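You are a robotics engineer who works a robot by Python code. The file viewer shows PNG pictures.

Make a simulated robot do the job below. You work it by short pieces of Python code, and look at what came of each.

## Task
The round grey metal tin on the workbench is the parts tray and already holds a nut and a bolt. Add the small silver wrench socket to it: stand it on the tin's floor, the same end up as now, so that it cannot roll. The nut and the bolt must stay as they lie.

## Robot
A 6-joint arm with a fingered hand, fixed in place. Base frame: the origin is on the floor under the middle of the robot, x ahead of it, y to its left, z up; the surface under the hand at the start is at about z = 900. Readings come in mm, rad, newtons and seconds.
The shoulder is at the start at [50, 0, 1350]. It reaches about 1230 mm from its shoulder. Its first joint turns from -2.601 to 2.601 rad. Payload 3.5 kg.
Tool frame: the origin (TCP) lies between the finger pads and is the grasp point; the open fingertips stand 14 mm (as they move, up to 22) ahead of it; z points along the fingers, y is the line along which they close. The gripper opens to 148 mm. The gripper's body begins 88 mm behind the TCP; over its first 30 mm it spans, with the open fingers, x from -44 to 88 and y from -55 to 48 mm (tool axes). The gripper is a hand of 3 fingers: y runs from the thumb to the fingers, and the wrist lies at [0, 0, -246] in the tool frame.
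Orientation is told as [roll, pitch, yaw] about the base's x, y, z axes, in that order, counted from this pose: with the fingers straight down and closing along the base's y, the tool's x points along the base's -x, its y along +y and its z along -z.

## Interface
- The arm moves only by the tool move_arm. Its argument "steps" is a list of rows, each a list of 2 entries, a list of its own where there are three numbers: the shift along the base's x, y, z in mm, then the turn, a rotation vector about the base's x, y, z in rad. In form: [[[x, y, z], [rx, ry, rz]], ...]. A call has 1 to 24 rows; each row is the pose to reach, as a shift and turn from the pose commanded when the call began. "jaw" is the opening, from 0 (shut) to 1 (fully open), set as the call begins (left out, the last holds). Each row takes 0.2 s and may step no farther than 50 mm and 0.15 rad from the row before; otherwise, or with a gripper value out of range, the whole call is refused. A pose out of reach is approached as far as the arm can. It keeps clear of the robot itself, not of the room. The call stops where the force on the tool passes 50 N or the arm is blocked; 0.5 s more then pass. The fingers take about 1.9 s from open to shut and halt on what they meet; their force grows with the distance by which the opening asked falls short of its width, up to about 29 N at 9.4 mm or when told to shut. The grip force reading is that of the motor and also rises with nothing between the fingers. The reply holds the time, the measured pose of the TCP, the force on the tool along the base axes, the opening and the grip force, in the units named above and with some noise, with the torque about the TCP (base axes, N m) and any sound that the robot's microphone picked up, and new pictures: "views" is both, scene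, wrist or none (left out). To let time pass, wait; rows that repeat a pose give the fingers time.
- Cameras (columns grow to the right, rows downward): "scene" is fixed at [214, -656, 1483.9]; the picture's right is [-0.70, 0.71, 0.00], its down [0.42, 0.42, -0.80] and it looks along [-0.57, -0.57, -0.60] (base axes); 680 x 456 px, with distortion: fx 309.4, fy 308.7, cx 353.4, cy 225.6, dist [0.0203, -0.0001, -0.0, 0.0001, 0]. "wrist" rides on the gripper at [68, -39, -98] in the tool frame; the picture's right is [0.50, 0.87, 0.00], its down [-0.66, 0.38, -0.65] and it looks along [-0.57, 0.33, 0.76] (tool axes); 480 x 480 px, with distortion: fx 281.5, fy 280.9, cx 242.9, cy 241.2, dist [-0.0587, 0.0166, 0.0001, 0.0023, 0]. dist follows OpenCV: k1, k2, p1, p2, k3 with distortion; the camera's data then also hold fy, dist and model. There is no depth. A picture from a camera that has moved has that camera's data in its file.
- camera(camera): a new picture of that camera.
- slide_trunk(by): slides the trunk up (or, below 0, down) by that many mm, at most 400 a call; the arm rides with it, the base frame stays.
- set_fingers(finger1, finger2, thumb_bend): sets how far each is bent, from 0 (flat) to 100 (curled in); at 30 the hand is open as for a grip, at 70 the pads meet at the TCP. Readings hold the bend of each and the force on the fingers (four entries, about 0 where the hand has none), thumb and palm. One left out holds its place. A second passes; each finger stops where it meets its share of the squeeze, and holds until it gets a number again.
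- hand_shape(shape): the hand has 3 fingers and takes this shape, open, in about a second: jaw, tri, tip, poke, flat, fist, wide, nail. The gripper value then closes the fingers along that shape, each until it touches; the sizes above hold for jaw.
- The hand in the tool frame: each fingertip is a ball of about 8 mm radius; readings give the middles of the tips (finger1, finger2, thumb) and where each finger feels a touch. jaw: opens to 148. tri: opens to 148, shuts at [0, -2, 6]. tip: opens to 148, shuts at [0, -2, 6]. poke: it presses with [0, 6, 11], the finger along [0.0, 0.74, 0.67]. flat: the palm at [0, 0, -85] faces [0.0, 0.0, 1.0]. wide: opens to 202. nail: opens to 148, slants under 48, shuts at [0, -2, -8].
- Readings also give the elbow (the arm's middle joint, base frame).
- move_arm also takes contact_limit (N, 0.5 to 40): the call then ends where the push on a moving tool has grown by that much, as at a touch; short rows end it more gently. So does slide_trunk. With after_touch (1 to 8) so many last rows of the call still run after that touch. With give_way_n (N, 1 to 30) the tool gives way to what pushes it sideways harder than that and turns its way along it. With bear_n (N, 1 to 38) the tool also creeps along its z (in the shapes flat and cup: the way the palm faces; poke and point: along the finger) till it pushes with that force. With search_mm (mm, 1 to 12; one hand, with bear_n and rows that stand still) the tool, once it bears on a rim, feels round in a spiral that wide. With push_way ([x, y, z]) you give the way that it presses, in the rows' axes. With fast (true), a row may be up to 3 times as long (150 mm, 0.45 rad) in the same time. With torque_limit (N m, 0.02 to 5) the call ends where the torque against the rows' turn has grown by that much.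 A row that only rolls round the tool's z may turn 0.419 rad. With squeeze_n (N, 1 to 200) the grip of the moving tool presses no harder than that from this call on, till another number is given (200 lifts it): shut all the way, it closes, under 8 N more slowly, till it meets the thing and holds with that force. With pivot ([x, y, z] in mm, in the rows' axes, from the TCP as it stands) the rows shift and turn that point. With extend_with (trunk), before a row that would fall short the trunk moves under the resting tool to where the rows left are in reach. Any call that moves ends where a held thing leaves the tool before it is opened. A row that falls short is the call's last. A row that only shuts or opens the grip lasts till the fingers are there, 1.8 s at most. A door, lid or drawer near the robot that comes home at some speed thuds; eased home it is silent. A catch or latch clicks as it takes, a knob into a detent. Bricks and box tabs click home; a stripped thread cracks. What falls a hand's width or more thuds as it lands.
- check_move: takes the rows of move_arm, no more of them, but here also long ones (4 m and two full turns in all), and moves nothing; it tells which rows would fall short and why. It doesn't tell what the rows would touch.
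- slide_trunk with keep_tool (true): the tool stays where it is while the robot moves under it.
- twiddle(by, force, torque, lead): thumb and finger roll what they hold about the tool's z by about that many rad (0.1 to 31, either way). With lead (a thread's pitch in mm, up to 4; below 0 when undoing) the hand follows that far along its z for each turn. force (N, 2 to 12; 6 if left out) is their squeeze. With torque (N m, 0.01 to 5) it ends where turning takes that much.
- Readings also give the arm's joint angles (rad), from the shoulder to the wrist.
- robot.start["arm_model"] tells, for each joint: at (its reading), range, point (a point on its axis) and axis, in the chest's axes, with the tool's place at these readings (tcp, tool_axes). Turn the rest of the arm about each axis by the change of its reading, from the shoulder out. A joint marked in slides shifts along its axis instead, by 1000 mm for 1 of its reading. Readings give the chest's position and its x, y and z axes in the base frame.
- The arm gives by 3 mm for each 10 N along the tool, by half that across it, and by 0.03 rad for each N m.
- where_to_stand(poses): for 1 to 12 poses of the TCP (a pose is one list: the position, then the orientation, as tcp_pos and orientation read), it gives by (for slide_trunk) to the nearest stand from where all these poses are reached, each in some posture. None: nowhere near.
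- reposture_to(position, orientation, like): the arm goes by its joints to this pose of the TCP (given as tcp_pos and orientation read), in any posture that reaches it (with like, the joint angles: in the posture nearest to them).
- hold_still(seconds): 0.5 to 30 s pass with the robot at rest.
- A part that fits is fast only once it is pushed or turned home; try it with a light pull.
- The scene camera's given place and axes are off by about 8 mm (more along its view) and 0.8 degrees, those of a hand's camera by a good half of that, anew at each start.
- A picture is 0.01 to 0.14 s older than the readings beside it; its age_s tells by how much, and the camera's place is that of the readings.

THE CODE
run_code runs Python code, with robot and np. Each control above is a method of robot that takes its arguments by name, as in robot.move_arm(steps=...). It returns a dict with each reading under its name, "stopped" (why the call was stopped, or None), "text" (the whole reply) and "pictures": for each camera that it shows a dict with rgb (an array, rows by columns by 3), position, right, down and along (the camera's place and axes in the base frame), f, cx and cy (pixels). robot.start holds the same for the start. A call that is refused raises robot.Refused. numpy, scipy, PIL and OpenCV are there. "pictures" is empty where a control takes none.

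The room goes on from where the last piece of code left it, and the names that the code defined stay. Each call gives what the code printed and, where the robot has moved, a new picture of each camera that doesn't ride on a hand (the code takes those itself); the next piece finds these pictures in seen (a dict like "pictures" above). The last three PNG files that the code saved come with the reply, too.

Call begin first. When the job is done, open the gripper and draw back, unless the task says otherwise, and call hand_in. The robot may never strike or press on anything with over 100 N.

Request:
begin()

```text
The code runs in /workdir/runs/start0.
time: 0.0
tcp_pos: [-199.8, -632.5, 1104.0]
orientation: [0.002, 0.001, 0.0]
force: [0.3, -0.3, -1.0]
wrist_torque: [0.01, 0.02, 0.0]
opening: 147.6
grasp_force: 0.1
shape: jaw
bend: [30.0, 30.0, 30.0]
finger forces: [0.0, 0.1, 0.1, 0.0, 0.0, 0.1]
fingertips: [[70.8, 40.7, 6.0], [-71.3, 40.9, 5.6], [-0.2, -81.9, 5.9]]
joint angles: [1.946, 0.0, 0.087, 0.154, 0.0, -1.571, 2.766]
elbow: [-158.9, -537.6, 1349.4]
trunk travel left (down, up): [-865.0, 105.0]
chest position: [-0.3, 0.2, 1349.3]
chest axes: [[1.0, 0.0, 0.0001], [0.0, 1.0, 0.0001], [-0.0001, -0.0001, 1.0]]
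at 0 s; pictures: scene
```

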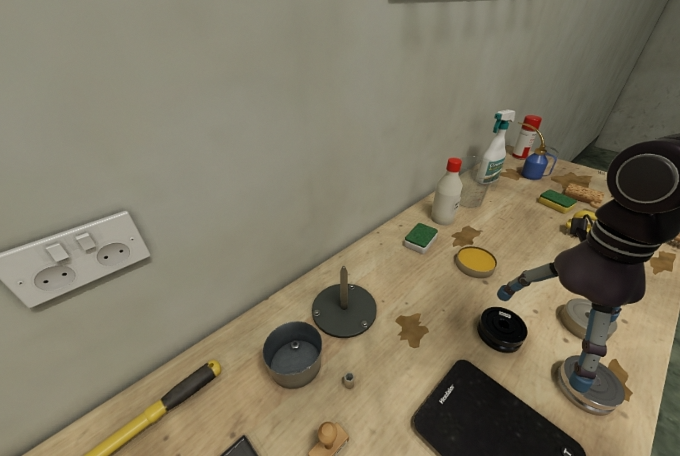

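```python
import numpy as np, cv2
from PIL import Image
print(robot.start.keys())
for k,v in robot.start.items():
    if k not in('pictures','text'): print(k,v)
for k,p in robot.start['pictures'].items():
    print(k,{a:b for a,b in p.items() if a!='rgb'})
r=robot.camera(camera='wrist')
print(r['text'])
p=r['pictures']['wrist']
print({a:b for a,b in p.items() if a!='rgb'})
Image.fromarray(p['rgb']).resize((960,960),Image.LANCZOS).save('w.png')
s=robot.start['pictures']['scene']['rgb']
Image.fromarray(s[250:456,230:450]).resize((1100,1030),Image.LANCZOS).save('s.png')
```

```text
dict_keys(['stopped', 'text', 'time', 'tcp_pos', 'orientation', 'force', 'wrist_torque', 'opening', 'grasp_force', 'shape', 'bend', 'finger forces', 'fingertips', 'joint angles', 'elbow', 'trunk travel left (down, up)', 'chest position', 'chest axes', 'pictures', 'arm_model'])
stopped None
time 0.0
tcp_pos [-199.8, -632.5, 1104.0]
orientation [0.002, 0.001, 0.0]
force [0.3, -0.3, -1.0]
wrist_torque [0.01, 0.02, 0.0]
opening 147.6
grasp_force 0.1
shape jaw
bend [30.0, 30.0, 30.0]
finger forces [0.0, 0.1, 0.1, 0.0, 0.0, 0.1]
fingertips [[70.8, 40.7, 6.0], [-71.3, 40.9, 5.6], [-0.2, -81.9, 5.9]]
joint angles [1.946, 0.0, 0.087, 0.154, 0.0, -1.571, 2.766]
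elbow [-158.9, -537.6, 1349.4]
trunk travel left (down, up) [-865.0, 105.0]
chest position [-0.3, 0.2, 1349.3]
chest axes [[1.0, 0.0, 0.0001], [0.0, 1.0, 0.0001], [-0.0001, -0.0001, 1.0]]
arm_model {'at': [1.94552, 0.0, 0.08709, 0.15324, 0.0, -1.5708, 2.7667], 'range': [[-2.56563, 2.56563], [0.0, 0.0], [0.0, 0.27925], [0.0, 0.27925], [-2.86234, 2.86234], [-2.00713, 2.00713], [-3.00197, 3.00197]], 'point': [[50.1, 0.1, -109.9], [50.1, 0.1, 0.1], [-98.9, -378.8, 0.1], [-162.4, -540.1, 0.1], [-162.4, -540.1, 0.1], [-199.0, -633.1, 0.1], [-199.0, -633.1, -64.9]], 'axis': [[-0.0001, -0.0001, -1.0], [0.0, 0.0, 0.0], [-0.3661, -0.9306, 0.0001], [-0.3661, -0.9306, 0.0001], [-0.3661, -0.9306, 0.0001], [-0.9306, 0.3661, 0.0001], [-0.0001, -0.0001, -1.0]], 'slides': [False, False, True, True, False, False, False], 'tcp': [-199.0, -633.1, -245.6], 'tool_axes': [[-1.0, 0.0, 0.0001], [0.0, 1.0, -0.0001], [-0.0001, -0.0001, -1.0]]}
scene {'position': array([ 214. , -656. , 1483.9]), 'right': array([-0.7045,  0.7097,  0.    ]), 'down': array([ 0.4229,  0.4198, -0.803 ]), 'along': array([-0.5699, -0.5657, -0.5959]), 'f': 309.4, 'cx': 353.4, 'cy': 225.6, 'fy': 308.7, 'dist': array([ 0.0203, -0.0001, -0.    ,  0.0001,  0.    ]), 'model': 'radial', 'age_s': 0.082}
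wrist {'position': array([-265.9, -672.8, 1200.3]), 'right': array([-5.002e-01,  8.659e-01,  6.000e-04]), 'down': array([0.6548, 0.3778, 0.6546]), 'along': array([ 0.5666,  0.3278, -0.756 ]), 'f': 281.5, 'cx': 242.9, 'cy': 241.2, 'fy': 280.9, 'dist': array([-0.0587,  0.0166,  0.0001,  0.0023,  0.    ]), 'model': 'radial', 'age_s': 0.083}
taken
{'position': array([-265.9, -672.8, 1200.3]), 'right': array([-5.002e-01,  8.659e-01,  6.000e-04]), 'down': array([0.6548, 0.3778, 0.6546]), 'along': array([ 0.5666,  0.3278, -0.756 ]), 'f': 281.5, 'cx': 242.9, 'cy': 241.2, 'fy': 280.9, 'dist': array([-0.0587,  0.0166,  0.0001,  0.0023,  0.    ]), 'model': 'radial', 'age_s': 0.083}
at 0 s; pictures: w.png, s.png
```

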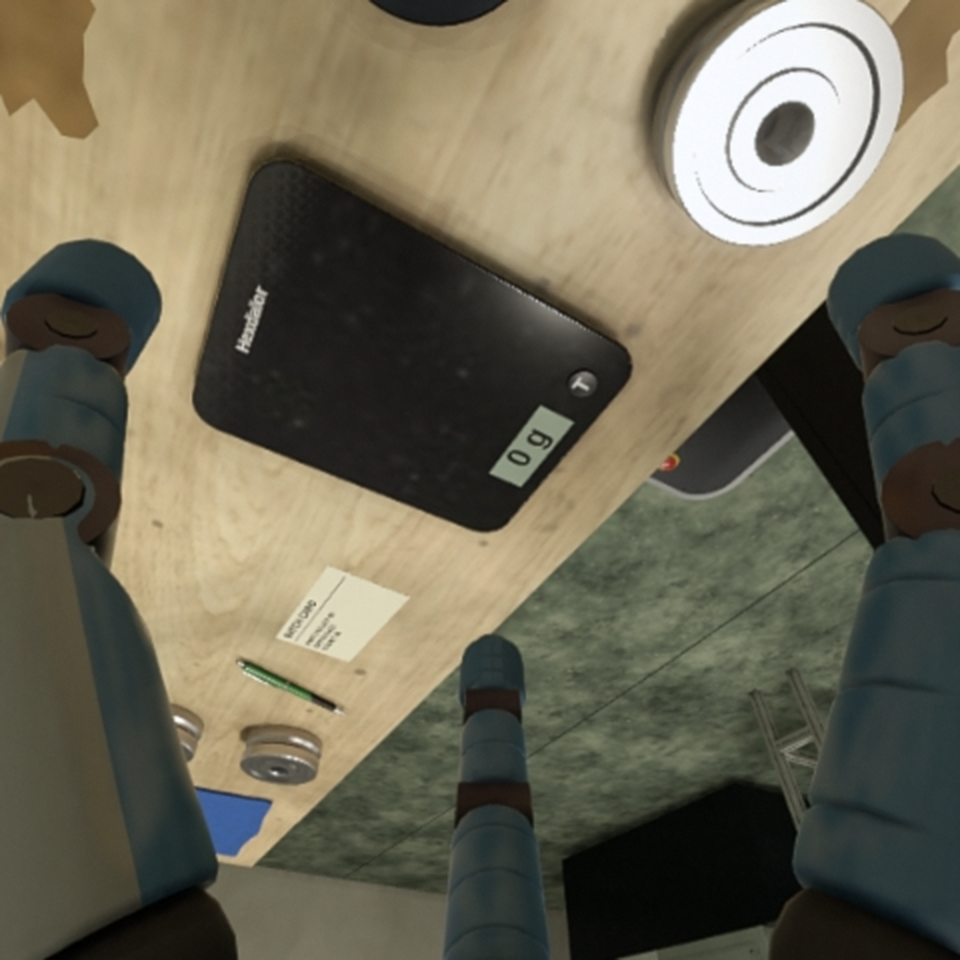

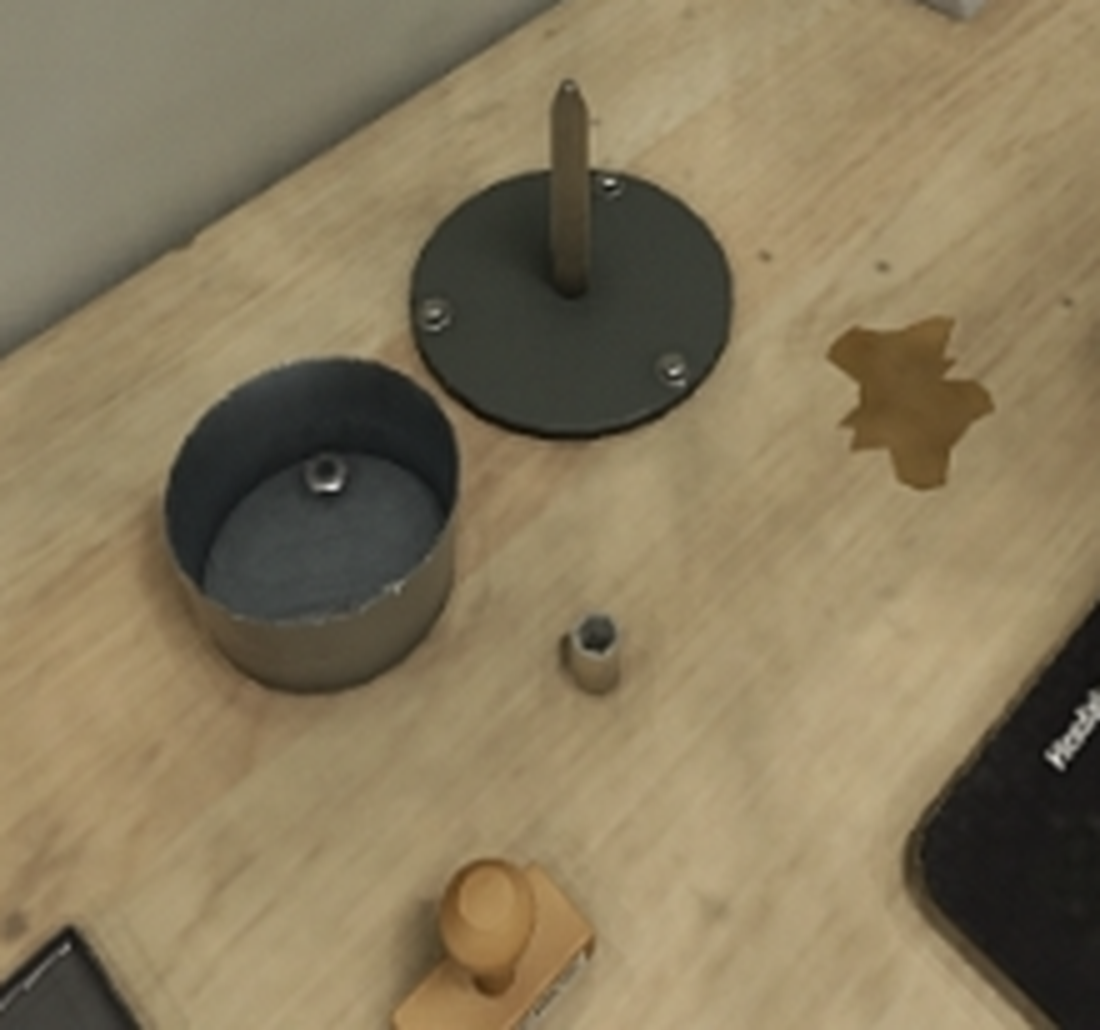

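```python
def ray(p,u,v):
    K=np.array([[p['f'],0,p['cx']],[0,p['fy'],p['cy']],[0,0,1]])
    n=cv2.undistortPoints(np.array([[[u,v]]],float),K,np.array(p['dist'],float))[0,0]
    d=n[0]*np.array(p['right'])+n[1]*np.array(p['down'])+np.array(p['along'])
    return np.array(p['position'],float),d/np.linalg.norm(d)
def onz(p,u,v,z):
    o,d=ray(p,u,v); return o+d*(z-o[2])/d[2]
def proj(p,P):
    P=np.atleast_2d(np.array(P,float))-p['position']
    c=np.stack([P@p['right'],P@p['down'],P@p['along']],1)
    K=np.array([[p['f'],0,p['cx']],[0,p['fy'],p['cy']],[0,0,1]])
    return cv2.projectPoints(c,np.zeros(3),np.zeros(3),K,np.array(p['dist'],float))[0][:,0]
S0=robot.start['pictures']['scene']
def sp(x,y): return (230+x/5-0.4,250+y/5-0.4)
for n,(x,y),z in [('sock base',(598,675),900),('sock top',(596,633),925),('nut',(325,475),905),('spike base',(571,292),905),('spike top',(568,85),1000),('tin near bottom',(315,690),900),('tin rim near',(300,623),960),('tin rim far',(325,358),960),('rim l',(165,505),960),('rim r',(460,470),960),('stamp',(490,980),920),('wall',(190,240),900),('wall',(560,0),900)]:
    print(n,onz(S0,*sp(x,y),z).round(1))
```

```text
sock base [  14.8 -864.8  900. ]
sock top [  13.2 -867.1  925. ]
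nut [   38.6 -1001.    905. ]
spike base [ -97.2 -996.1  905. ]
spike top [ -123.9 -1023.4  1000. ]
tin near bottom [  92.2 -935.3  900. ]
tin rim near [  94.9 -928.7  960. ]
tin rim far [   24.2 -1010.2   960. ]
rim l [  103.6 -1000.1   960. ]
rim r [  18.5 -933.9  960. ]
stamp [ 110.5 -815.2  920. ]
wall [    7.6 -1151.6   900. ]
wall [ -238.5 -1152.8   900. ]
at 0 s; pictures: none, as the robot has not moved
```

```python
from scipy.spatial.transform import Rotation as Rot
R0=np.diag([-1.,1,-1])
def Rtool(o): return Rot.from_euler('xyz',o).as_matrix()@R0
cmd={'p':np.array([-199.8,-632.5,1104.0]),'R':Rot.identity()}
last=robot.start
def show(r,keys=('stopped','time','tcp_pos','orientation','force','wrist_torque','opening','grasp_force','bend','finger forces','fingertips','joint angles')):
    print({k:r.get(k) for k in keys})
def goto(p=None,ori=None,step=30,astep=0.1,hold=1,**kw):
    global last
    p=cmd['p'].copy() if p is None else np.array(p,float)
    Rn=cmd['R'] if ori is None else (ori if isinstance(ori,Rot) else Rot.from_euler('xyz',ori))
    d=p-cmd['p']; rv=(Rn*cmd['R'].inv()).as_rotvec()
    n=int(max(1,np.ceil(np.linalg.norm(d)/step),np.ceil(np.linalg.norm(rv)/astep)))
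    rows=[[(d*(i/n)).tolist(),(rv*(i/n)).tolist()] for i in range(1,n+1)]
    rows+= [rows[-1]]*hold
    assert len(rows)<=24,len(rows)
    r=robot.move_arm(steps=rows,**kw); last=r
    if r['stopped']:
        print('STOP',r['text']); cmd['p']=np.array(r['tcp_pos']); cmd['R']=Rot.from_euler('xyz',r['orientation'])
    else: cmd['p']=p; cmd['R']=Rn
    return r
pics={}
def snap(name,cam='wrist',scale=2,crop=None):
    r=robot.camera(camera=cam); p=r['pictures'][cam]; pics[name]=p; p['read']=last
    im=Image.fromarray(p['rgb'])
    if crop: im=im.crop(crop)
    im.resize((im.width*scale,im.height*scale),Image.LANCZOS).save(name+'.png'); return p
print(robot.check_move(steps=[[[215,-233,0],[0,0,0]],[[260,-336,0],[0,0,0]],[[260,-336,-190],[0,0,0]]])['text'])
r=goto([15,-866,1104]); print(r['text'])
p=snap('a1')
```

```text
would fall short: row 1, 2, 3 (row 1: joint 6 at its end (1 is at the shoulder); short by 81.0 mm and 0.017 rad; no clear posture reaches the last pose from here; with extend_with the robot looks for a place from which the rows are in reach)
fingertips at the last pose, as now bent (base frame): [[-10.0, -928.0, 908.0], [132.0, -928.0, 908.0], [61.0, -1051.0, 908.0]]
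time: 2.2
tcp_pos: [-44.2, -803.4, 1104.3]
orientation: [-0.002, -0.002, 0.011]
force: [-0.8, 0.6, 0.5]
wrist_torque: [0.02, -0.03, 0.01]
opening: 147.6
grasp_force: 0.0
shape: jaw
bend: [30.0, 30.0, 30.0]
finger forces: [0.1, 0.0, 0.1, 0.1, 0.0, 0.0]
fingertips: [[70.8, 40.7, 6.0], [-71.3, 40.9, 5.6], [-0.2, -81.9, 5.9]]
joint angles: [1.688, 0.0, 0.154, 0.216, 0.002, -1.569, 3.012]
elbow: [-30.7, -704.2, 1348.2]
out of reach, approached as far as the arm can: row 9 (row 9: joint 6 at its end (1 is at the shoulder); short by 29.0 mm and 0.017 rad)
joints allow a turn about the tool's z of: [0.0, -5.934]
trunk travel left (down, up): [-865.0, 105.0]
chest position: [-0.3, 0.3, 1349.3]
chest axes: [[1.0, 0.0, 0.0001], [0.0, 1.0, 0.0], [-0.0001, 0.0, 1.0]]
at 2 s; pictures: scene, a1.png
```

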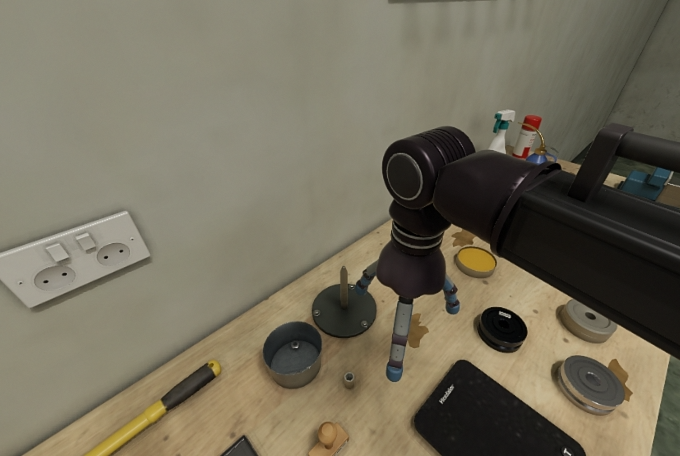

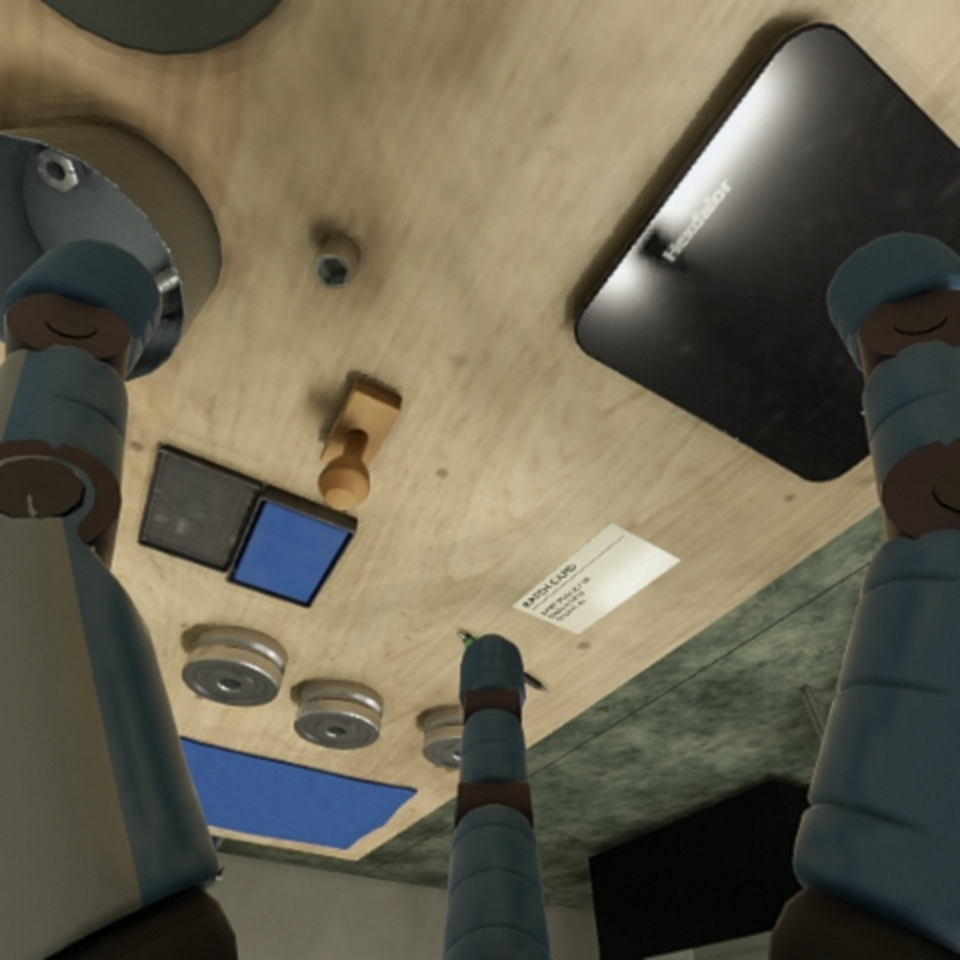

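```python
cmd['p']=np.array(last['tcp_pos']); cmd['R']=Rot.from_euler('xyz',[0,0,0.011])
_goto=goto
def goto(*a,**k):
    r=_goto(*a,**k)
    if 'out of reach' in r['text']:
        print('SHORT',r['text']); cmd['p']=np.array(r['tcp_pos']); cmd['R']=Rot.from_euler('xyz',r['orientation'])
    return r
r=goto([20,-860,1104],[0,0,np.pi/2]); show(r)
p=snap('a2')
r=goto([30,-900,1090],[0,0,np.pi/2]); show(r)
p=snap('a3')
```

```text
SHORT time: 5.1
tcp_pos: [2.8, -844.7, 1105.2]
orientation: [0.001, -0.007, 1.138]
force: [-0.3, 0.7, 0.2]
wrist_torque: [0.0, -0.01, 0.01]
opening: 147.6
grasp_force: 0.0
shape: jaw
bend: [30.0, 30.0, 30.0]
finger forces: [0.1, 0.1, 0.0, 0.0, 0.1, 0.0]
fingertips: [[70.8, 40.7, 6.0], [-71.3, 40.9, 5.6], [-0.2, -81.9, 5.9]]
joint angles: [1.627, 0.0, 0.175, 0.234, 0.002, -1.58, 1.946]
elbow: [6.2, -749.3, 1350.8]
out of reach, approached as far as the arm can: row 12 (row 12: the arm can't take that pose from this posture; short by 4.0 mm and 0.052 rad)
joints allow a turn about the tool's z of: [1.047, -4.887]
trunk travel left (down, up): [-865.0, 105.0]
chest position: [-0.3, 0.2, 1349.3]
chest axes: [[1.0, 0.0, 0.0001], [0.0, 1.0, 0.0001], [-0.0001, -0.0001, 1.0]]
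{'stopped': None, 'time': 5.1, 'tcp_pos': [2.8, -844.7, 1105.2], 'orientation': [0.001, -0.007, 1.138], 'force': [-0.3, 0.7, 0.2], 'wrist_torque': [0.0, -0.01, 0.01], 'opening': 147.6, 'grasp_force': 0.0, 'bend': [30.0, 30.0, 30.0], 'finger forces': [0.1, 0.1, 0.0, 0.0, 0.1, 0.0], 'fingertips': [[70.8, 40.7, 6.0], [-71.3, 40.9, 5.6], [-0.2, -81.9, 5.9]], 'joint angles': [1.627, 0.0, 0.175, 0.234, 0.002, -1.58, 1.946]}
SHORT time: 5.9
tcp_pos: [4.1, -850.4, 1103.2]
orientation: [0.003, -0.003, 1.182]
force: [-0.6, -0.2, 0.2]
wrist_torque: [0.03, -0.02, 0.03]
opening: 147.6
grasp_force: 0.1
shape: jaw
bend: [30.0, 30.0, 30.0]
finger forces: [0.0, 0.1, 0.0, 0.1, 0.0, 0.0]
fingertips: [[70.8, 40.7, 6.0], [-71.3, 40.9, 5.6], [-0.2, -81.9, 5.9]]
joint angles: [1.623, 0.0, 0.176, 0.236, -0.002, -1.576, 1.908]
elbow: [10.7, -752.4, 1350.1]
out of reach, approached as far as the arm can: row 1 (row 1: the arm can't take that pose from this posture; short by 7.0 mm and 0.035 rad)
joints allow a turn about the tool's z of: [1.047, -4.887]
trunk travel left (down, up): [-865.0, 105.0]
chest position: [-0.4, 0.2, 1349.3]
chest axes: [[1.0, 0.0, 0.0001], [0.0, 1.0, 0.0001], [-0.0001, -0.0001, 1.0]]
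{'stopped': None, 'time': 5.9, 'tcp_pos': [4.1, -850.4, 1103.2], 'orientation': [0.003, -0.003, 1.182], 'force': [-0.6, -0.2, 0.2], 'wrist_torque': [0.03, -0.02, 0.03], 'opening': 147.6, 'grasp_force': 0.1, 'bend': [30.0, 30.0, 30.0], 'finger forces': [0.0, 0.1, 0.0, 0.1, 0.0, 0.0], 'fingertips': [[70.8, 40.7, 6.0], [-71.3, 40.9, 5.6], [-0.2, -81.9, 5.9]], 'joint angles': [1.623, 0.0, 0.176, 0.236, -0.002, -1.576, 1.908]}
at 6 s; pictures: scene, a2.png, a3.png
```

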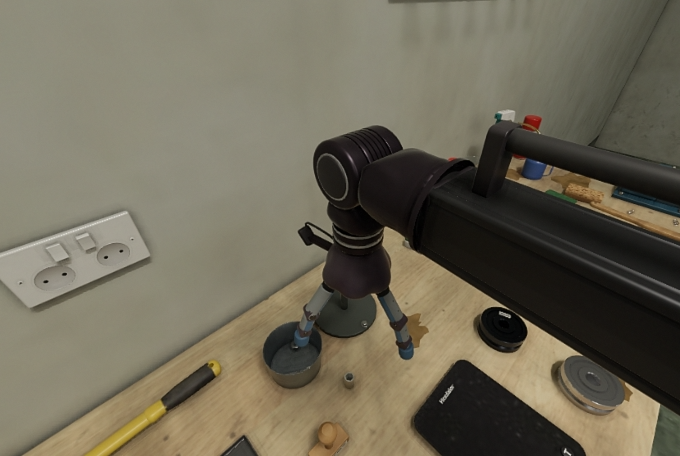

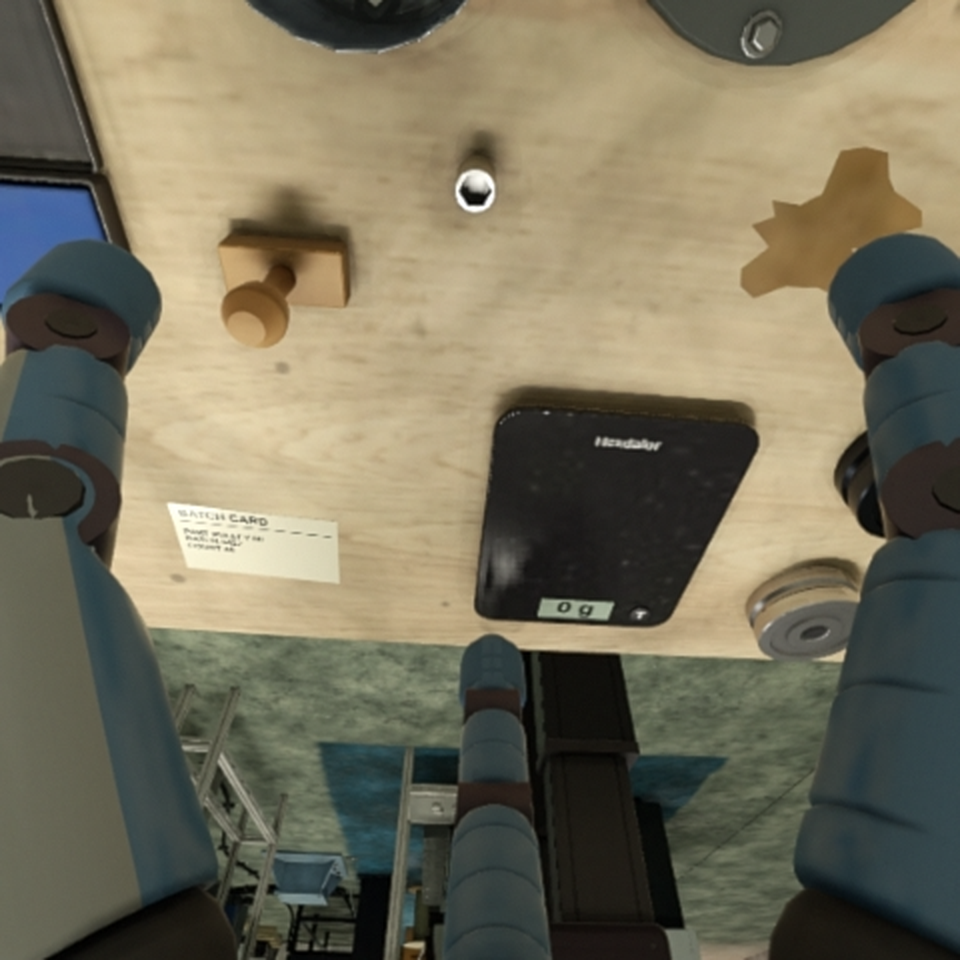

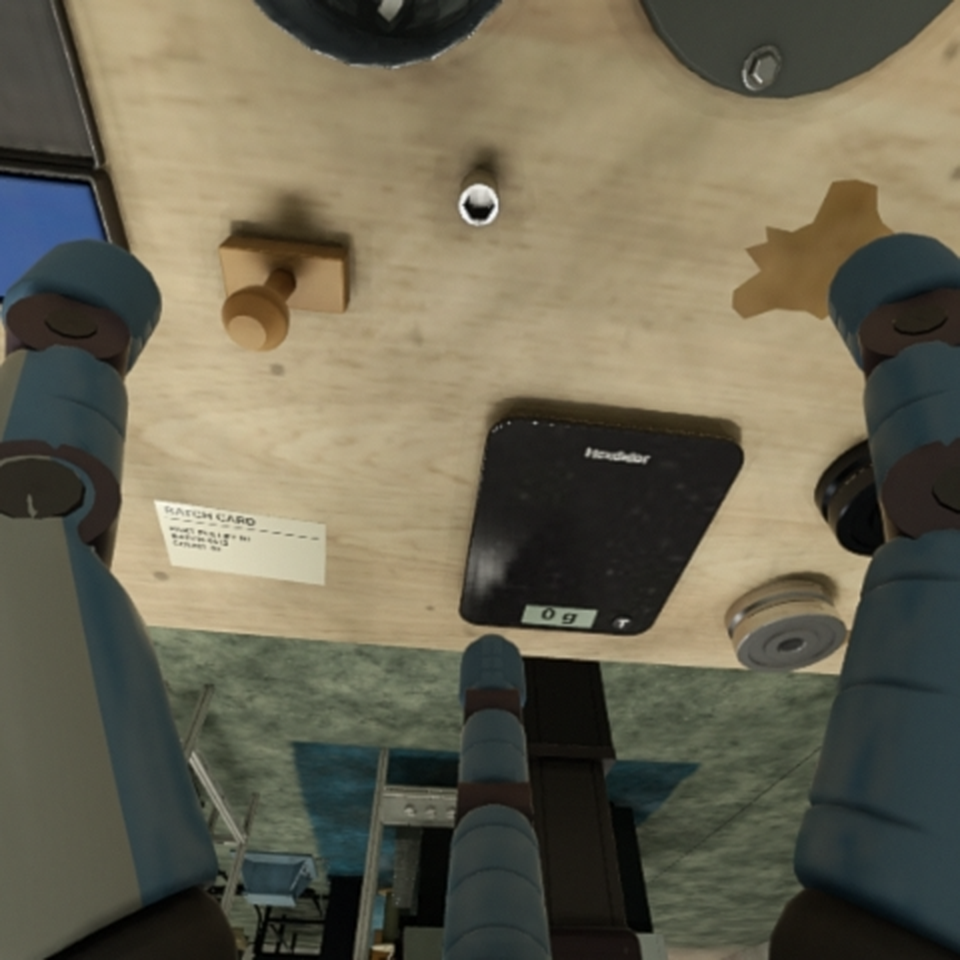

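```python
for rows in ([[[0,0,0],[0,0,0.05]]],[[[0,0,0],[0,0,0.4]]],[[[0,-20,0],[0,0,0]]],[[[55,-120,0],[0,0,0]]],[[[0,0,-30],[0,0,0]]],[[[0,0,-190],[0,0,0]]],[[[55,-120,-190],[0,0,0]]],[[[0,0,0],[0,0,2.0]]]):
    print(rows,robot.check_move(steps=rows)['text'])
```

```text
[[[0, 0, 0], [0, 0, 0.05]]] every row is in reach
fingertips at the last pose, as now bent (base frame): [[-58.0, -903.0, 1097.0], [-10.0, -770.0, 1097.0], [82.0, -878.0, 1097.0]]
[[[0, 0, 0], [0, 0, 0.4]]] every row is in reach
fingertips at the last pose, as now bent (base frame): [[-36.0, -922.0, 1097.0], [-37.0, -780.0, 1097.0], [86.0, -850.0, 1097.0]]
[[[0, -20, 0], [0, 0, 0]]] every row is in reach
fingertips at the last pose, as now bent (base frame): [[-61.0, -920.0, 1097.0], [-6.0, -789.0, 1097.0], [80.0, -902.0, 1097.0]]
[[[55, -120, 0], [0, 0, 0]]] every row is in reach
fingertips at the last pose, as now bent (base frame): [[-6.0, -1020.0, 1097.0], [49.0, -889.0, 1097.0], [135.0, -1002.0, 1097.0]]
[[[0, 0, -30], [0, 0, 0]]] would fall short: row 1 (row 1: the arm can't take that pose from this posture; short by 30.0 mm and 0.0 rad; no clear posture reaches the last pose from here; with extend_with the robot looks for a place from which the rows are in reach)
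fingertips at the last pose, as now bent (base frame): [[-61.0, -900.0, 1067.0], [-6.0, -769.0, 1067.0], [80.0, -882.0, 1067.0]]
[[[0, 0, -190], [0, 0, 0]]] would fall short: row 1 (row 1: the arm can't take that pose from this posture; short by 190.0 mm and 0.0 rad; no clear posture reaches the last pose from here; with extend_with the robot looks for a place from which the rows are in reach)
fingertips at the last pose, as now bent (base frame): [[-61.0, -900.0, 907.0], [-6.0, -769.0, 907.0], [80.0, -882.0, 907.0]]
[[[55, -120, -190], [0, 0, 0]]] would fall short: row 1 (row 1: the arm can't take that pose from this posture; short by 231.0 mm and 0.0 rad; no clear posture reaches the last pose from here; with extend_with the robot looks for a place from which the rows are in reach)
fingertips at the last pose, as now bent (base frame): [[-6.0, -1020.0, 907.0], [49.0, -889.0, 907.0], [135.0, -1002.0, 907.0]]
[[[0, 0, 0], [0, 0, 2.0]]] every row is in reach
fingertips at the last pose, as now bent (base frame): [[77.0, -889.0, 1097.0], [-65.0, -894.0, 1097.0], [1.0, -768.0, 1097.0]]
at 6 s; pictures: scene
```

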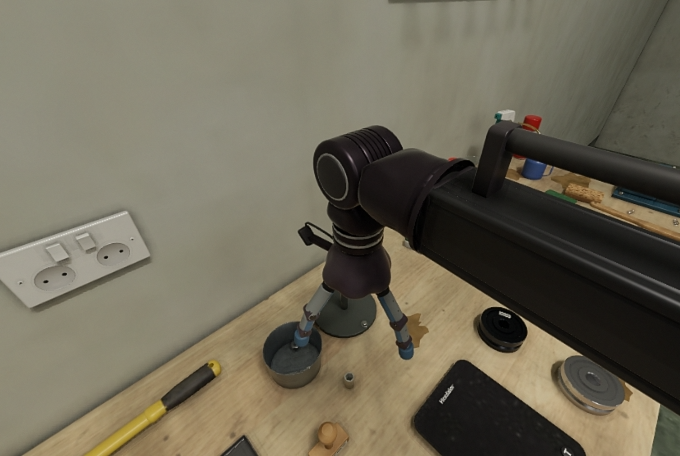

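```python
def meas(n=3):
    global last
    P=[];O=[];J=[]
    for i in range(n):
        r=robot.hold_still(seconds=0.5); P.append(r['tcp_pos']); O.append(r['orientation']); J.append(r['joint angles'])
    last=r
    O=np.array(O); O[:,2]=np.unwrap(O[:,2])
    return np.mean(P,0),O.mean(0),np.mean(J,0),r
P,O,J,r=meas(); print(P,O,J,r['chest position'])
cmd['p']=P.copy(); cmd['R']=Rot.from_euler('xyz',O)
r=goto([30,-930,P[2]],[0,0,np.pi/2]); show(r)
p=snap('a4')
```

```text
[   4.4        -850.53333333 1103.2       ] [ 0.005 -0.004  1.18 ] [ 1.623  0.     0.176  0.236 -0.002 -1.576  1.909] [-0.3, 0.2, 1349.3]
{'stopped': None, 'time': 8.8, 'tcp_pos': [30.0, -930.4, 1103.3], 'orientation': [-0.005, -0.005, 1.575], 'force': [0.4, -0.1, -0.5], 'wrist_torque': [0.02, 0.03, 0.01], 'opening': 147.6, 'grasp_force': 0.0, 'bend': [30.0, 30.0, 30.0], 'finger forces': [0.0, 0.0, 0.1, 0.1, 0.0, 0.1], 'fingertips': [[70.8, 40.7, 6.0], [-71.3, 40.9, 5.6], [-0.2, -81.9, 5.9]], 'joint angles': [1.592, 0.0, 0.216, 0.276, 0.003, -1.576, 1.548]}
at 9 s; pictures: scene, a4.png
```

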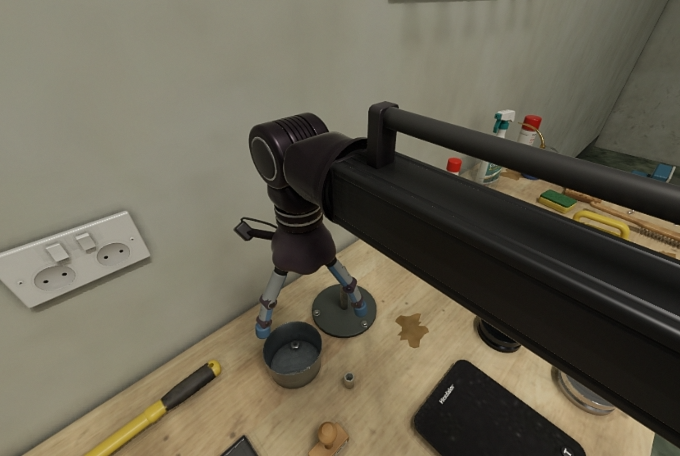

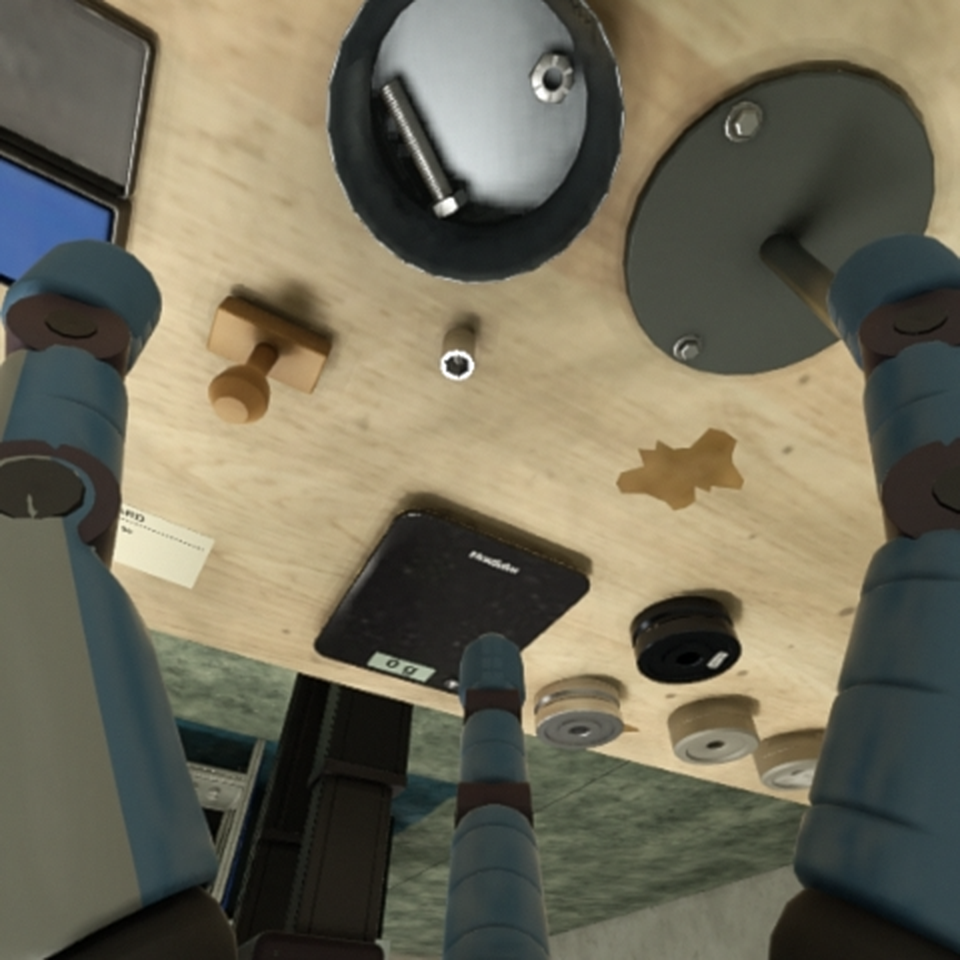

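```python
def trunk(by,**k):
    global last
    z0=last['chest position'][2]
    r=robot.slide_trunk(by=by,**k); last=r
    if r['stopped']: print('STOP',r['text'])
    cmd['p'][2]+=r['chest position'][2]-z0
    return r
r=goto([45,-975,cmd['p'][2]]); show(r)
p=snap('a5')
r=trunk(-60); show(r); print(r['text'])
p=snap('a6')
r=goto([30,-925,cmd['p'][2]]); show(r)
p=snap('a7')
```

```text
{'stopped': None, 'time': 9.8, 'tcp_pos': [44.0, -973.5, 1103.9], 'orientation': [-0.005, -0.004, 1.575], 'force': [0.0, 0.2, 0.1], 'wrist_torque': [0.02, 0.02, 0.01], 'opening': 147.6, 'grasp_force': 0.0, 'bend': [30.0, 30.0, 30.0], 'finger forces': [0.0, 0.0, 0.1, 0.0, 0.0, 0.0], 'fingertips': [[70.8, 40.7, 6.0], [-71.3, 40.9, 5.6], [-0.2, -81.9, 5.9]], 'joint angles': [1.578, 0.0, 0.257, 0.278, 0.003, -1.574, 1.564]}
{'stopped': None, 'time': 11.0, 'tcp_pos': [44.2, -974.6, 1044.0], 'orientation': [-0.005, -0.004, 1.575], 'force': [-0.1, 0.3, 0.0], 'wrist_torque': [-0.02, 0.0, 0.02], 'opening': 147.6, 'grasp_force': 0.3, 'bend': [30.0, 30.0, 30.0], 'finger forces': [0.0, 0.0, 0.0, 0.0, 0.0, 0.1], 'fingertips': [[70.8, 40.7, 6.0], [-71.3, 40.9, 5.6], [-0.2, -81.9, 5.9]], 'joint angles': [1.578, 0.0, 0.258, 0.278, 0.003, -1.574, 1.562]}
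time: 11.0
tcp_pos: [44.2, -974.6, 1044.0]
orientation: [-0.005, -0.004, 1.575]
force: [-0.1, 0.3, 0.0]
wrist_torque: [-0.02, 0.0, 0.02]
opening: 147.6
grasp_force: 0.3
shape: jaw
bend: [30.0, 30.0, 30.0]
finger forces: [0.0, 0.0, 0.0, 0.0, 0.0, 0.1]
fingertips: [[70.8, 40.7, 6.0], [-71.3, 40.9, 5.6], [-0.2, -81.9, 5.9]]
joint angles: [1.578, 0.0, 0.258, 0.278, 0.003, -1.574, 1.562]
elbow: [41.9, -873.4, 1289.9]
trunk travel left (down, up): [-805.0, 165.0]
chest position: [-0.6, -0.5, 1289.8]
chest axes: [[1.0, 0.0, 0.0001], [0.0, 1.0, 0.0002], [-0.0001, -0.0002, 1.0]]
{'stopped': None, 'time': 11.9, 'tcp_pos': [31.4, -925.1, 1044.7], 'orientation': [-0.004, -0.002, 1.571], 'force': [-0.4, -0.6, -0.4], 'wrist_torque': [0.0, 0.03, 0.0], 'opening': 147.6, 'grasp_force': 0.1, 'bend': [30.0, 30.0, 30.0], 'finger forces': [0.0, 0.0, 0.1, 0.0, 0.0, 0.0], 'fingertips': [[70.8, 40.7, 6.0], [-71.3, 40.9, 5.6], [-0.2, -81.9, 5.9]], 'joint angles': [1.593, 0.0, 0.232, 0.253, 0.003, -1.573, 1.546]}
at 12 s; pictures: scene, a5.png, a6.png, a7.png
```

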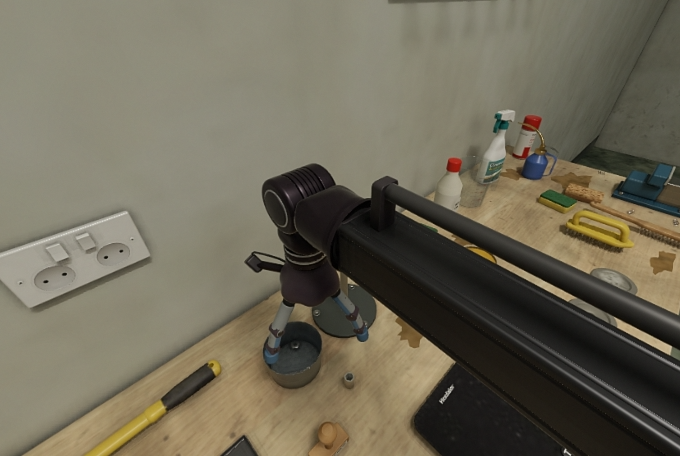

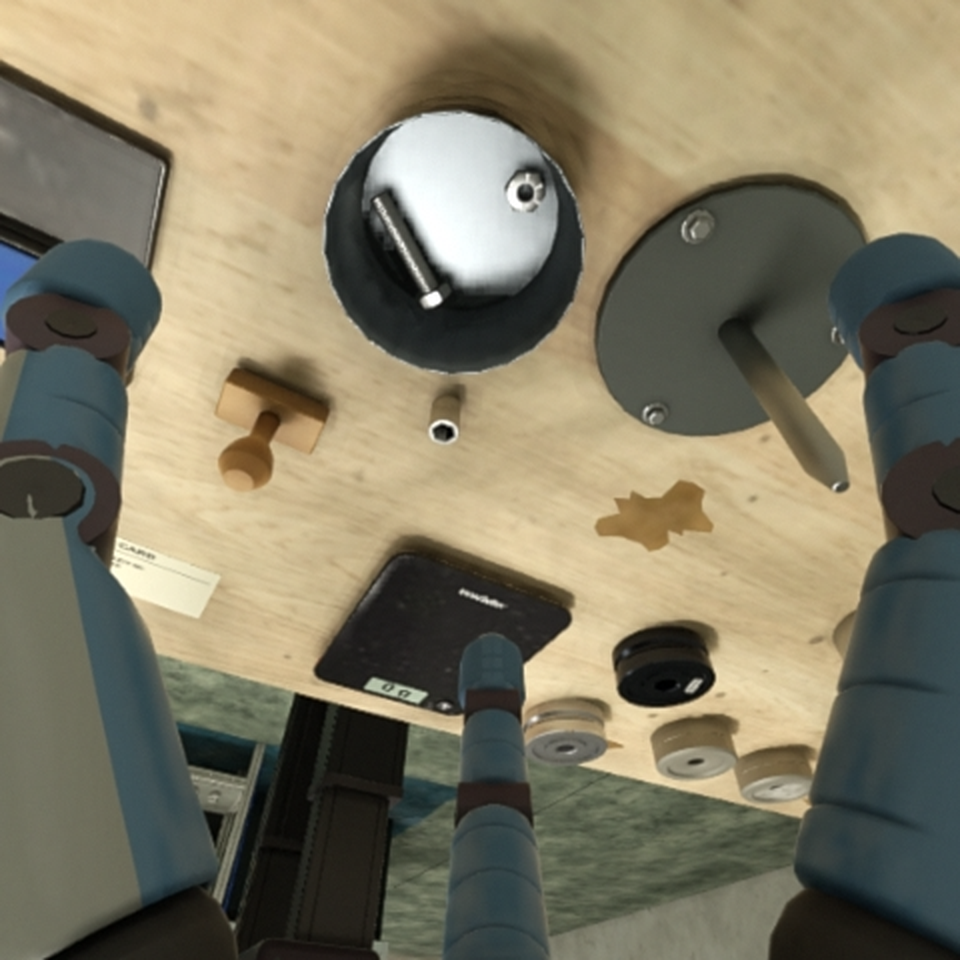

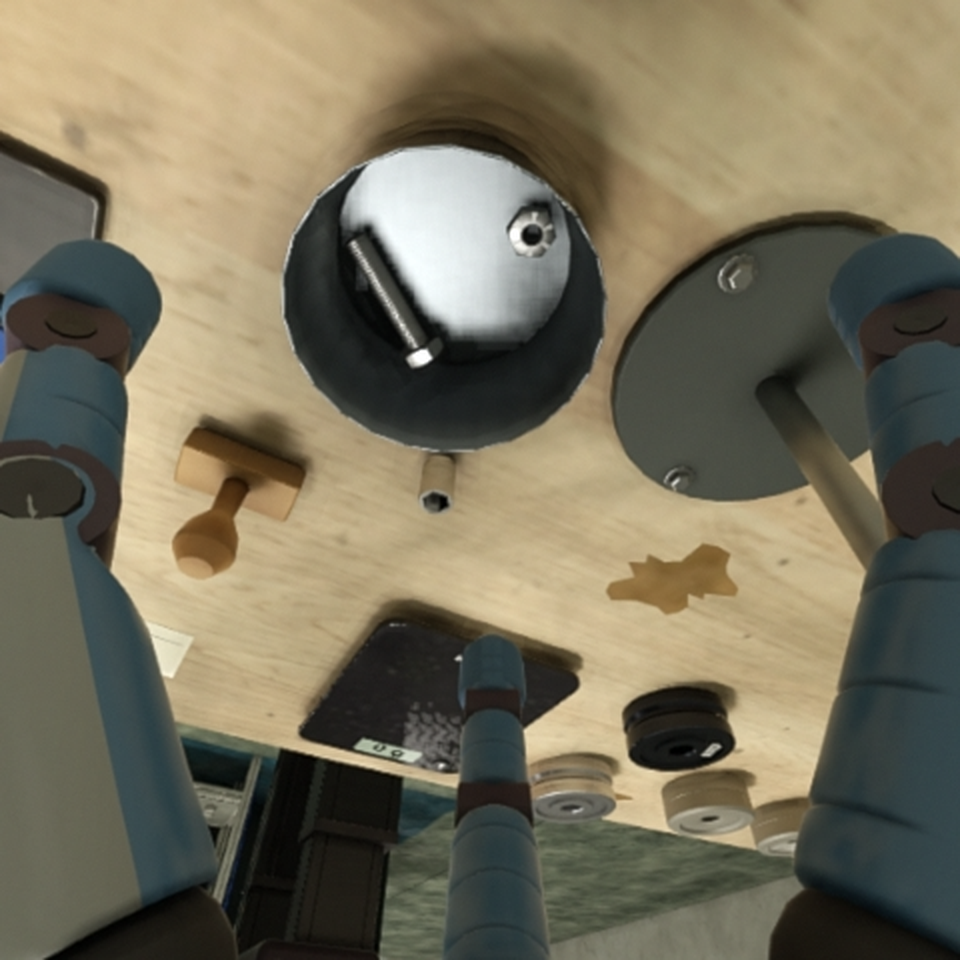

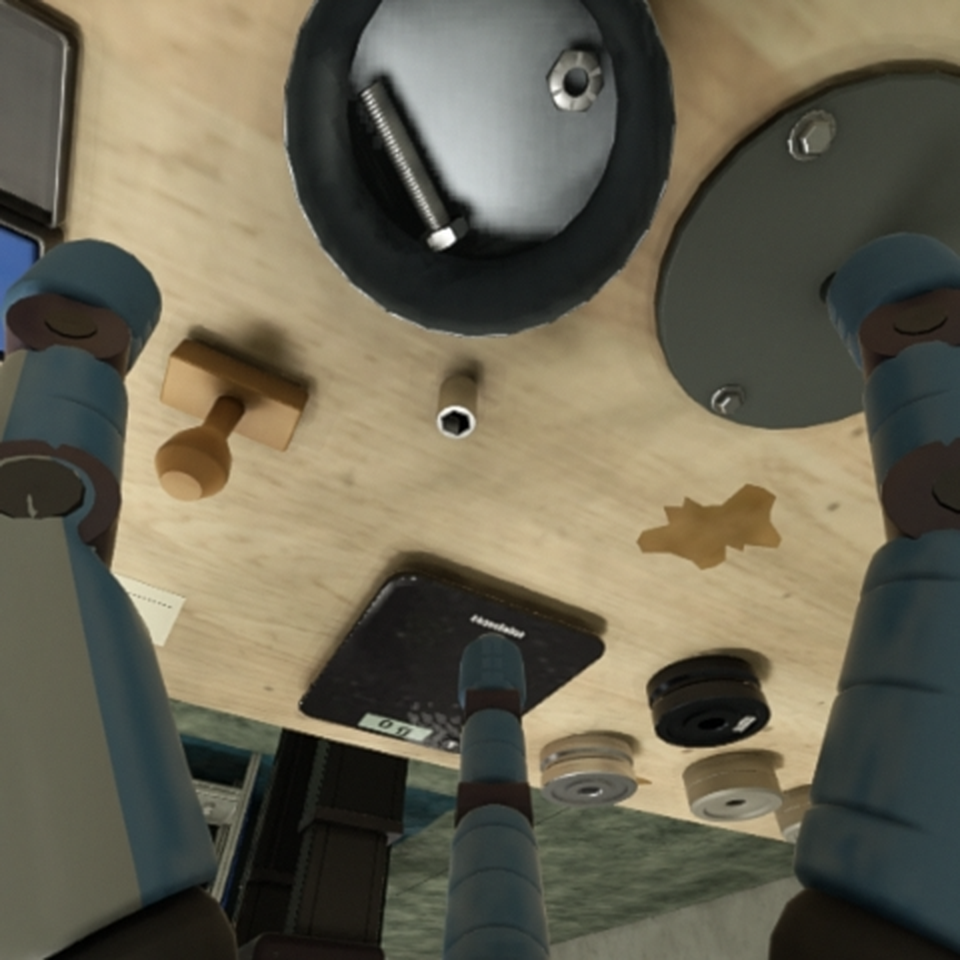

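```python
def tri(obs):
    A=np.zeros((3,3));b=np.zeros(3);rs=[]
    for n,u,v in obs:
        o,d=ray(pics[n],u/2-0.25,v/2-0.25); M=np.eye(3)-np.outer(d,d); A+=M;b+=M@o; rs.append((o,M))
    X=np.linalg.solve(A,b)
    return X.round(1),[round(float(np.linalg.norm(M@(X-o))),1) for o,M in rs]
print('sock top',tri([('a1',333,269),('a2',475,190),('a3',479,204),('a4',457,364),('a5',444,431),('a6',435,501),('a7',456,421)]))
print('nut',tri([('a1',57,170),('a4',553,78),('a5',526,191),('a6',533,233),('a7',576,81)]))
print('bolt tip',tri([('a4',390,86),('a5',380,199),('a6',356,240),('a7',372,91)]))
print('bolt head',tri([('a4',447,207),('a5',432,298),('a6',421,356),('a7',443,239)]))
print('screw',tri([('a2',762,33),('a3',762,68),('a4',686,348),('a5',654,413),('a6',679,479),('a7',728,401)]))
print('spike',onz(S0,*sp(568,85),985), )
o,d=ray(pics['a5'],420,243);o2,d2=ray(S0,*sp(568,88))
t=np.linalg.lstsq(np.stack([d,-d2],1),o2-o,rcond=None)[0];print(o+d*t[0],o2+d2*t[1])
r=goto([40,-900,cmd['p'][2]],[0,0,np.pi]); show(r)
p=snap('a8')
r=goto([20,-865,cmd['p'][2]],[0,0,np.pi+0.8]); show(r)
p=snap('a9')
```

```text
sock top (array([   8.9, -859.3,  928.5]), [1.4, 0.9, 0.8, 0.1, 2.1, 0.7, 0.7])
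nut (array([  35.6, -992.7,  914. ]), [2.6, 0.1, 1.7, 1.4, 0.4])
bolt tip (array([  93.7, -955.9,  912.6]), [0.8, 0.9, 0.8, 0.0])
bolt head (array([  50. , -925.8,  918.2]), [0.6, 1.5, 1.1, 0.3])
screw (array([-102.6, -925.7,  911.4]), [0.1, 0.5, 0.8, 2.0, 0.9, 1.2])
spike [ -134.36223126 -1034.77073713   985.        ]
[ -96.83071133 -991.78096213 1045.43772887] [ -93.4099568  -990.29223664 1041.93239644]
{'stopped': None, 'time': 15.7, 'tcp_pos': [40.5, -901.6, 1045.6], 'orientation': [-0.003, -0.003, 3.139], 'force': [-0.2, -0.2, -0.7], 'wrist_torque': [-0.02, 0.0, 0.0], 'opening': 147.6, 'grasp_force': 0.2, 'bend': [30.0, 30.0, 30.0], 'finger forces': [0.0, 0.0, 0.0, 0.1, 0.0, 0.1], 'fingertips': [[70.8, 40.7, 6.0], [-71.3, 40.9, 5.6], [-0.2, -81.9, 5.9]], 'joint angles': [1.581, 0.0, 0.222, 0.241, -0.002, -1.573, -0.009]}
{'stopped': None, 'time': 17.9, 'tcp_pos': [21.2, -863.7, 1044.7], 'orientation': [-0.006, -0.002, -2.342], 'force': [0.2, 0.3, 0.0], 'wrist_torque': [0.0, 0.0, -0.01], 'opening': 147.6, 'grasp_force': 0.1, 'bend': [30.0, 30.0, 30.0], 'finger forces': [0.0, 0.0, 0.0, 0.1, 0.0, 0.1], 'fingertips': [[70.8, 40.7, 6.0], [-71.3, 40.9, 5.6], [-0.2, -81.9, 5.9]], 'joint angles': [1.604, 0.0, 0.204, 0.222, -0.005, -1.574, -0.833]}
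at 18 s; pictures: scene, a8.png, a9.png
```

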